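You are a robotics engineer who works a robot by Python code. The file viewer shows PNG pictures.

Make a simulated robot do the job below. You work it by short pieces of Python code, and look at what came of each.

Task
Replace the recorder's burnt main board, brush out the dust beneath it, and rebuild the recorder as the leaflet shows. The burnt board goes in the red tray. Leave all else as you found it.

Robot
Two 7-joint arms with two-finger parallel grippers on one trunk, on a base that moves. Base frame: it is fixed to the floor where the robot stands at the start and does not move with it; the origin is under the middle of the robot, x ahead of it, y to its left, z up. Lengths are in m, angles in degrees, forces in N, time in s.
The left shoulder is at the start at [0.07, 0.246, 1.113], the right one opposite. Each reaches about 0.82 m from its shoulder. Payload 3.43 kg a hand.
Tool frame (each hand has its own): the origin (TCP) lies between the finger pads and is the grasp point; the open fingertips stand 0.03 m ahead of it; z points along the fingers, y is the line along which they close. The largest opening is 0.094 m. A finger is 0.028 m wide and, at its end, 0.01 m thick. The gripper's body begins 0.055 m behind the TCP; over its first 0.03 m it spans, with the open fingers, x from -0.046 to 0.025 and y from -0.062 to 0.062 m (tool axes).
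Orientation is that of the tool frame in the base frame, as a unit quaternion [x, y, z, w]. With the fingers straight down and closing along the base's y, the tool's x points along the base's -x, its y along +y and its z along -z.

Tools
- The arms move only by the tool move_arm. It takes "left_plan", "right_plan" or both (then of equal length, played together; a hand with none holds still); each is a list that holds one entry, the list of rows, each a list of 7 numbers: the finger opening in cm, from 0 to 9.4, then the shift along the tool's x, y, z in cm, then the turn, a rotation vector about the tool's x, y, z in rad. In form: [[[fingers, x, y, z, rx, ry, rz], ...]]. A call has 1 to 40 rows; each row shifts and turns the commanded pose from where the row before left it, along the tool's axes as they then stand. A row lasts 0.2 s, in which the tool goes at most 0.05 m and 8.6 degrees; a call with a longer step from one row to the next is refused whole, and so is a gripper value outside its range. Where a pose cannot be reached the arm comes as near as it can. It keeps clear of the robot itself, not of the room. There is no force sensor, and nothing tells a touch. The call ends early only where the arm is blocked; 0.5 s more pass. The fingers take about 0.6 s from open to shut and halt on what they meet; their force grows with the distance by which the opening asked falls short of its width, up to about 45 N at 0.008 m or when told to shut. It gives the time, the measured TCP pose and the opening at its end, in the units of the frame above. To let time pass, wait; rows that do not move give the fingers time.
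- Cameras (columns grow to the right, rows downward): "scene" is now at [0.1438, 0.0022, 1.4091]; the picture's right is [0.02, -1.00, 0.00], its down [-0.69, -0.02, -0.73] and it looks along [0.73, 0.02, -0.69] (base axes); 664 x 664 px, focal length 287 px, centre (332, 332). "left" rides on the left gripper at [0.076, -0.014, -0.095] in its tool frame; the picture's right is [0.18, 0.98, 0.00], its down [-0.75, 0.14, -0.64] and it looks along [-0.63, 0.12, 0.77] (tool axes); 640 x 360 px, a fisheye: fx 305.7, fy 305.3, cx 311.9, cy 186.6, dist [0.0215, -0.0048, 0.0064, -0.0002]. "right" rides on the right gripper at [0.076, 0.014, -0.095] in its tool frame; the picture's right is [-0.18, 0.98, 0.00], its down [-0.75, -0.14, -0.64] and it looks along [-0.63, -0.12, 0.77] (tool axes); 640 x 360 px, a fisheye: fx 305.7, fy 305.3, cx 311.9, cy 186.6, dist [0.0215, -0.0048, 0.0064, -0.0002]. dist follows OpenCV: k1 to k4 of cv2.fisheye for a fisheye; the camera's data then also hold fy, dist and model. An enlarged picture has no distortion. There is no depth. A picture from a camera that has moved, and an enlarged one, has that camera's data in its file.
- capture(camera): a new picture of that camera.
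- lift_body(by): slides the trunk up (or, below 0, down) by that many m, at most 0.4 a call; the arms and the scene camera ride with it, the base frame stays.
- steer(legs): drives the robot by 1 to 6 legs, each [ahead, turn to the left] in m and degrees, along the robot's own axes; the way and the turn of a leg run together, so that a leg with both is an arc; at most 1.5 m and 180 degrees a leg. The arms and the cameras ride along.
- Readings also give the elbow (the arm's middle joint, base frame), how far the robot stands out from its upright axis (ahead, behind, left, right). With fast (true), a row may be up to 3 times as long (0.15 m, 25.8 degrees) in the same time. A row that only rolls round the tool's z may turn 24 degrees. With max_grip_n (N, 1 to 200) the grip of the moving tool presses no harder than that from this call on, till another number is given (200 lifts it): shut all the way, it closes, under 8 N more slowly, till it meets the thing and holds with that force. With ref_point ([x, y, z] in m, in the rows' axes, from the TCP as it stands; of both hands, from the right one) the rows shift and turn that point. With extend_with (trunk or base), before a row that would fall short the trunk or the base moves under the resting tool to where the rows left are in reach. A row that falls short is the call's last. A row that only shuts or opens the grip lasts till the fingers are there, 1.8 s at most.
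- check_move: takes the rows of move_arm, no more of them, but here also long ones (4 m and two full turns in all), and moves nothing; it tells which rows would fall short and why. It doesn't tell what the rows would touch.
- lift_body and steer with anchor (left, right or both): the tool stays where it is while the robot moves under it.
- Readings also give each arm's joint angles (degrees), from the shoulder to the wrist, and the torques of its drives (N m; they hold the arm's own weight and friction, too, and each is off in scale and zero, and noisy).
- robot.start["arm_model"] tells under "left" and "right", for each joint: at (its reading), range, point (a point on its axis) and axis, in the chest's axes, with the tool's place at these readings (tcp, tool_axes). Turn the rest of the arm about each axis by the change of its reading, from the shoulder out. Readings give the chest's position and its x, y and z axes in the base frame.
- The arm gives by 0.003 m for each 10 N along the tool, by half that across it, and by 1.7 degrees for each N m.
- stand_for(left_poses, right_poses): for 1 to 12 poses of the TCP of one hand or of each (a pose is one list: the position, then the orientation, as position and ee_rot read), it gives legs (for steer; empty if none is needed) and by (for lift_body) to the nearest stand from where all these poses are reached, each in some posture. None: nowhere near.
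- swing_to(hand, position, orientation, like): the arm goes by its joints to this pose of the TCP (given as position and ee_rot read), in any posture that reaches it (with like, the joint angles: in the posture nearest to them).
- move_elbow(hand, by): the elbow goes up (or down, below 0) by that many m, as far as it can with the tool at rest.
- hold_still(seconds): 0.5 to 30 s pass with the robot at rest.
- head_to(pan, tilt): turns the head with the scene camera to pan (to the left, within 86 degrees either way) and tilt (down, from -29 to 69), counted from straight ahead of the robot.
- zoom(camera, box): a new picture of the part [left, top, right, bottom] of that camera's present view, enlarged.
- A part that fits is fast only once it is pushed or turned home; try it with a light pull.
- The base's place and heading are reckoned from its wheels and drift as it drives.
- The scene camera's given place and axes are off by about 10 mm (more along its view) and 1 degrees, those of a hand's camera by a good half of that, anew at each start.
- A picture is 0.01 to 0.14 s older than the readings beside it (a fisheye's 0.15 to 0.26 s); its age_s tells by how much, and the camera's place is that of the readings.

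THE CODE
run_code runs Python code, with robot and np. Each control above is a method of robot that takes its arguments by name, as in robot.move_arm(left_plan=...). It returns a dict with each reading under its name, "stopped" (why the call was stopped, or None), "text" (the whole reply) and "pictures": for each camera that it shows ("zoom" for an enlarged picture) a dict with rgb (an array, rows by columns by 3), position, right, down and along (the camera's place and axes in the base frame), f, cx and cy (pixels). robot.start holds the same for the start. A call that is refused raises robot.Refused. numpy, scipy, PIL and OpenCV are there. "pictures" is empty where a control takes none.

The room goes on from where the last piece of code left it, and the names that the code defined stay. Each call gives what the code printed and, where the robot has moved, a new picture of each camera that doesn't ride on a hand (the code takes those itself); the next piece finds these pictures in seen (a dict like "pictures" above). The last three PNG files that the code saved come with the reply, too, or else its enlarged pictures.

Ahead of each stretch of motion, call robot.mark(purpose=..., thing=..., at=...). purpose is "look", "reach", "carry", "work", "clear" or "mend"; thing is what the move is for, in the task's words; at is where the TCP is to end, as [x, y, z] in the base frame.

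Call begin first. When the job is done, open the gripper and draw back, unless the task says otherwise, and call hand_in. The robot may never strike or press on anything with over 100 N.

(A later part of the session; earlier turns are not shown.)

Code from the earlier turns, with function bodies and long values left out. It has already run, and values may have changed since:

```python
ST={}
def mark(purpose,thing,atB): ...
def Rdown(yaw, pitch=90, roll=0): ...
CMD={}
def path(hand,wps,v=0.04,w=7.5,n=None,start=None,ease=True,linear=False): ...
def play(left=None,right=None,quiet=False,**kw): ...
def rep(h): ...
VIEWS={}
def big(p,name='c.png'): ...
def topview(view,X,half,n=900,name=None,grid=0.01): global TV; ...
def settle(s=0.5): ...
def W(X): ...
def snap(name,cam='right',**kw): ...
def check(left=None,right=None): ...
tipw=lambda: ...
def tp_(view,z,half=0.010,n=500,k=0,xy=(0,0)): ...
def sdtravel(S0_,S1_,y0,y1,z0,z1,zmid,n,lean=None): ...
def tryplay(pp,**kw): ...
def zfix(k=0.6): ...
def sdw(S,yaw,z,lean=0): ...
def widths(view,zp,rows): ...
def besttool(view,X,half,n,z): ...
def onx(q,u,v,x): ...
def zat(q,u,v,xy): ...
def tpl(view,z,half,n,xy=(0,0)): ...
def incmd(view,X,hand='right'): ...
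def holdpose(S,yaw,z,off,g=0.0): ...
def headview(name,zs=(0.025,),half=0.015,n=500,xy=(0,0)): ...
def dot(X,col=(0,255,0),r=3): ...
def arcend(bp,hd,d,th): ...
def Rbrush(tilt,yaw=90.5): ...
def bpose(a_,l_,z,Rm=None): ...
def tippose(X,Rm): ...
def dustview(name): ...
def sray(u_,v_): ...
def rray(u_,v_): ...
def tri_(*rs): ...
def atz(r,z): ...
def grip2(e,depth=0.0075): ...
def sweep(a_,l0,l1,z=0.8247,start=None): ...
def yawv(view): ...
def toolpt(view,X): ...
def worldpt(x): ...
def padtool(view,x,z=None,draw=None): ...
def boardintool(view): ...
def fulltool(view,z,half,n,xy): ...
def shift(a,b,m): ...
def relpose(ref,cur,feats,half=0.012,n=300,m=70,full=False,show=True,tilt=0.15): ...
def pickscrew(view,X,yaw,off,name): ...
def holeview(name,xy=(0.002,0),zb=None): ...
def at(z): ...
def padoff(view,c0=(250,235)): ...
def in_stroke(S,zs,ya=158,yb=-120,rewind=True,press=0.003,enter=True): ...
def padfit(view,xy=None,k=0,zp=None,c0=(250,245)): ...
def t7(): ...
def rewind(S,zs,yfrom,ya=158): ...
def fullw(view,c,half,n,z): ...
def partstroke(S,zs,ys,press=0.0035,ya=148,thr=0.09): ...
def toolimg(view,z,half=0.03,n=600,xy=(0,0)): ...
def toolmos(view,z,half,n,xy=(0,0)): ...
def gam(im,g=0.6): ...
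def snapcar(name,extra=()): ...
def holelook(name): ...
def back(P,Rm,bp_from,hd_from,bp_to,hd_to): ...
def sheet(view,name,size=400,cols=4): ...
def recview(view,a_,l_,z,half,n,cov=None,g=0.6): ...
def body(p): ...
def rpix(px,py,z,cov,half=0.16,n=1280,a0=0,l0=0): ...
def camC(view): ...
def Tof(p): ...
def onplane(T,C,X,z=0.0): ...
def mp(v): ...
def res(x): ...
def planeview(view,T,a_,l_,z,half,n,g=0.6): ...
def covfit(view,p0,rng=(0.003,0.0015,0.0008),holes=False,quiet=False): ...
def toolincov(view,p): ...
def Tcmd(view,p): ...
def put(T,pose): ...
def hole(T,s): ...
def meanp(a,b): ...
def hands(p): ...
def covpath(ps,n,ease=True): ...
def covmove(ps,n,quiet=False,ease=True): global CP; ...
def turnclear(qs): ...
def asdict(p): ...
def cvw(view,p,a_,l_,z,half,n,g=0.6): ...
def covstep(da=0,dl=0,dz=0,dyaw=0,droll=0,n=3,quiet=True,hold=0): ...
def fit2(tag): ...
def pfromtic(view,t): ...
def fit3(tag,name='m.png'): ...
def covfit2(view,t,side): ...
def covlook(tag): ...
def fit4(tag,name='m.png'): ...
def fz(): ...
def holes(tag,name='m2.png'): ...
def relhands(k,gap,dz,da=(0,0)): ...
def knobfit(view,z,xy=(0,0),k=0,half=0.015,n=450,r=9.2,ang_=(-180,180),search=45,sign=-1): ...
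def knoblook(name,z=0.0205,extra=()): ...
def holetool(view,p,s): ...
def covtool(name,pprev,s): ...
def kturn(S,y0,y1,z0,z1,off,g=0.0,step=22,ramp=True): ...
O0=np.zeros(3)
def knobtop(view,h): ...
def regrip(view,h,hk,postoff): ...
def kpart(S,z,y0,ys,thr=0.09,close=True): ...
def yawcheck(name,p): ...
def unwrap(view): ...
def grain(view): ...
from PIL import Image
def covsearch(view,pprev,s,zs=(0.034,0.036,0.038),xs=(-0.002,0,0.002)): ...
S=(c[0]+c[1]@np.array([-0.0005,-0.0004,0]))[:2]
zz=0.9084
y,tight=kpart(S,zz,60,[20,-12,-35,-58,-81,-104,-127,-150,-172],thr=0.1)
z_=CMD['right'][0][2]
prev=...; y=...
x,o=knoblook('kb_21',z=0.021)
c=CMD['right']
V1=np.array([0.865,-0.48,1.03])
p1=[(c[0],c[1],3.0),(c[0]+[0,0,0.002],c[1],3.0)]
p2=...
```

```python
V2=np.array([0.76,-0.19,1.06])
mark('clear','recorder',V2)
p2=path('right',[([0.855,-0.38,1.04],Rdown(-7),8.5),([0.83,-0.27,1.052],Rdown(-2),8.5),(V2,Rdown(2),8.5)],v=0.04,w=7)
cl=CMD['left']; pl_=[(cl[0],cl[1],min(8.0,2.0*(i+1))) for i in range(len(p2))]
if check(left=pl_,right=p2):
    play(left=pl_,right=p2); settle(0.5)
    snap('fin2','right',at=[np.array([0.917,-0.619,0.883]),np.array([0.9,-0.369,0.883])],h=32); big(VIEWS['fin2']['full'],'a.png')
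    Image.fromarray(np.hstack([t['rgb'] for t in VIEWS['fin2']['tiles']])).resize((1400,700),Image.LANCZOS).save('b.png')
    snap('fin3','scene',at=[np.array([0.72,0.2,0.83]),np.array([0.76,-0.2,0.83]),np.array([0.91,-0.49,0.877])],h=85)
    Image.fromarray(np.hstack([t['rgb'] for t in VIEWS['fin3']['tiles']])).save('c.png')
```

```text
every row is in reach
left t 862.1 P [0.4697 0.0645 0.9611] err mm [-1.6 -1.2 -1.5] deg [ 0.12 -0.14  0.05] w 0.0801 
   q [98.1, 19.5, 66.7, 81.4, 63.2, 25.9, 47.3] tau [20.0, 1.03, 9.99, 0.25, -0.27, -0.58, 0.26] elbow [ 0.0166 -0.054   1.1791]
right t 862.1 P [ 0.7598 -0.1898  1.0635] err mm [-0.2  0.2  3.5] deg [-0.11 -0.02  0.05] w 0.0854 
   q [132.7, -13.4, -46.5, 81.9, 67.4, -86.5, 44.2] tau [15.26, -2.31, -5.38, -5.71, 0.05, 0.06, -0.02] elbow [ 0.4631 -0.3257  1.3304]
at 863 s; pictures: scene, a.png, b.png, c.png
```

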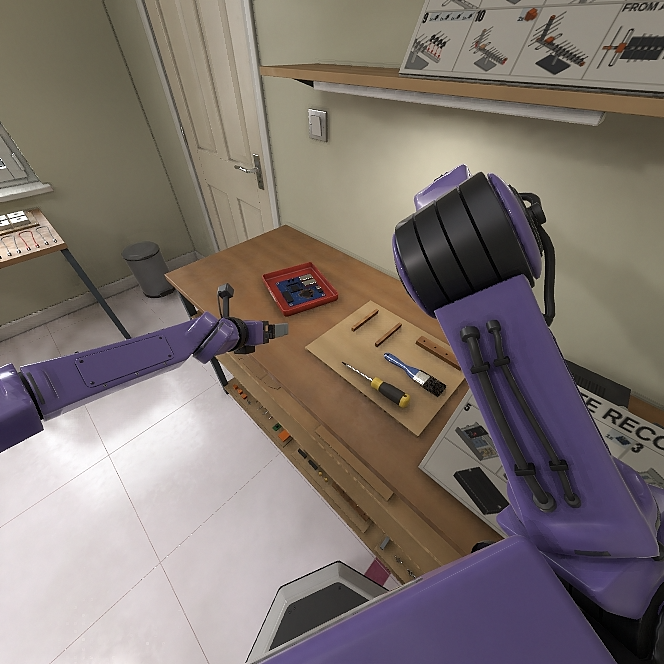

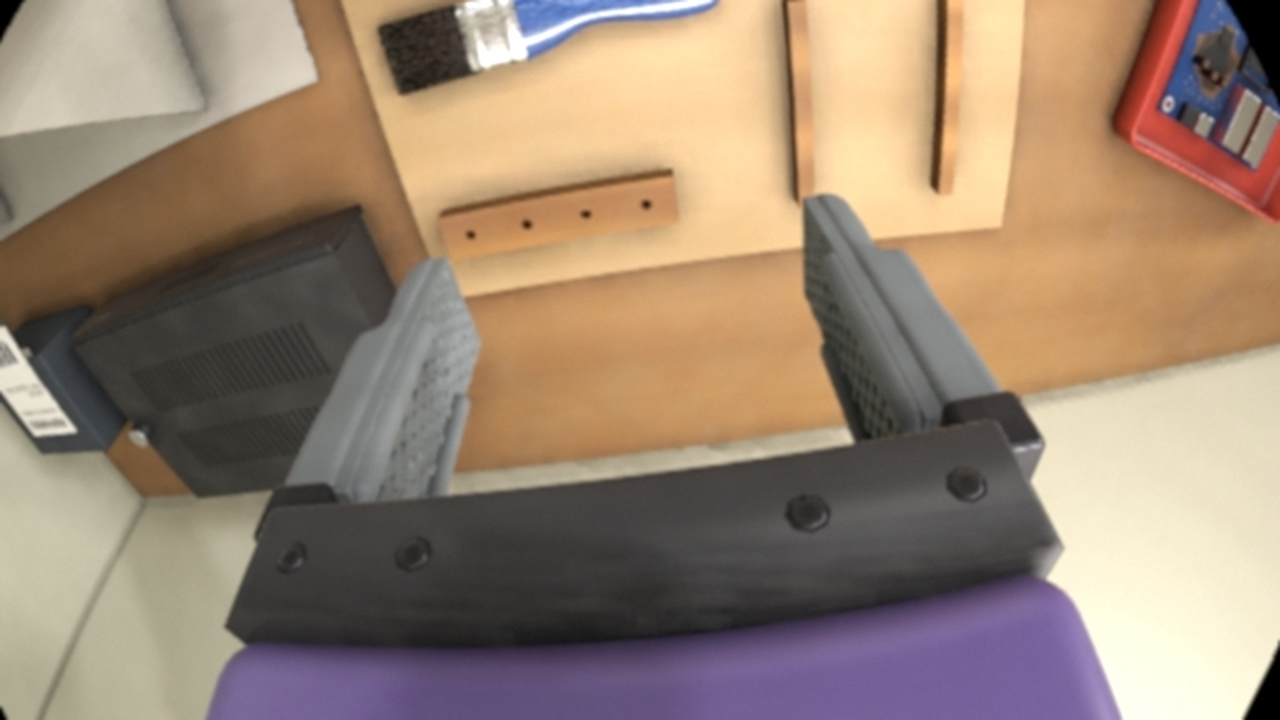

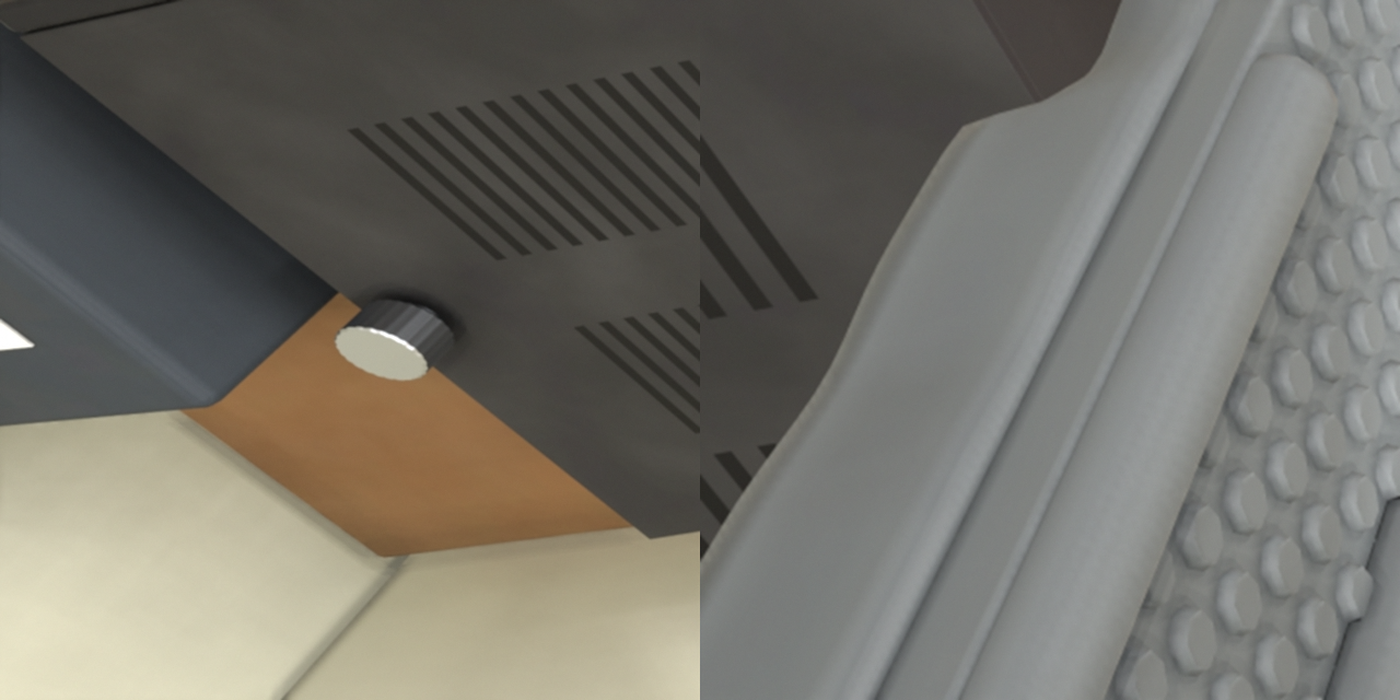

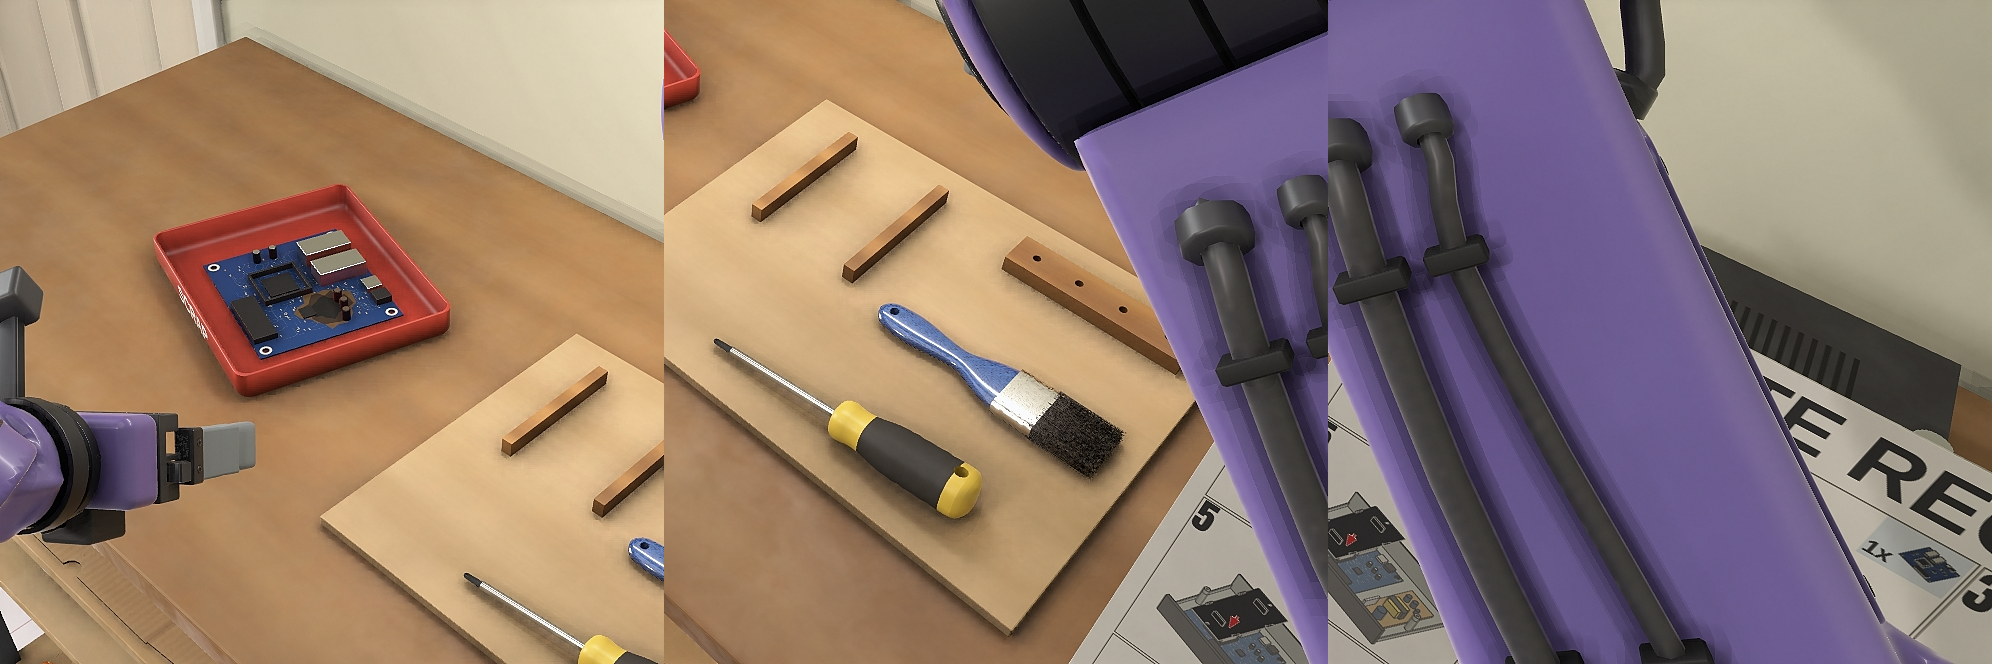

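Request:
hand_in()

```text
Handed in.
```

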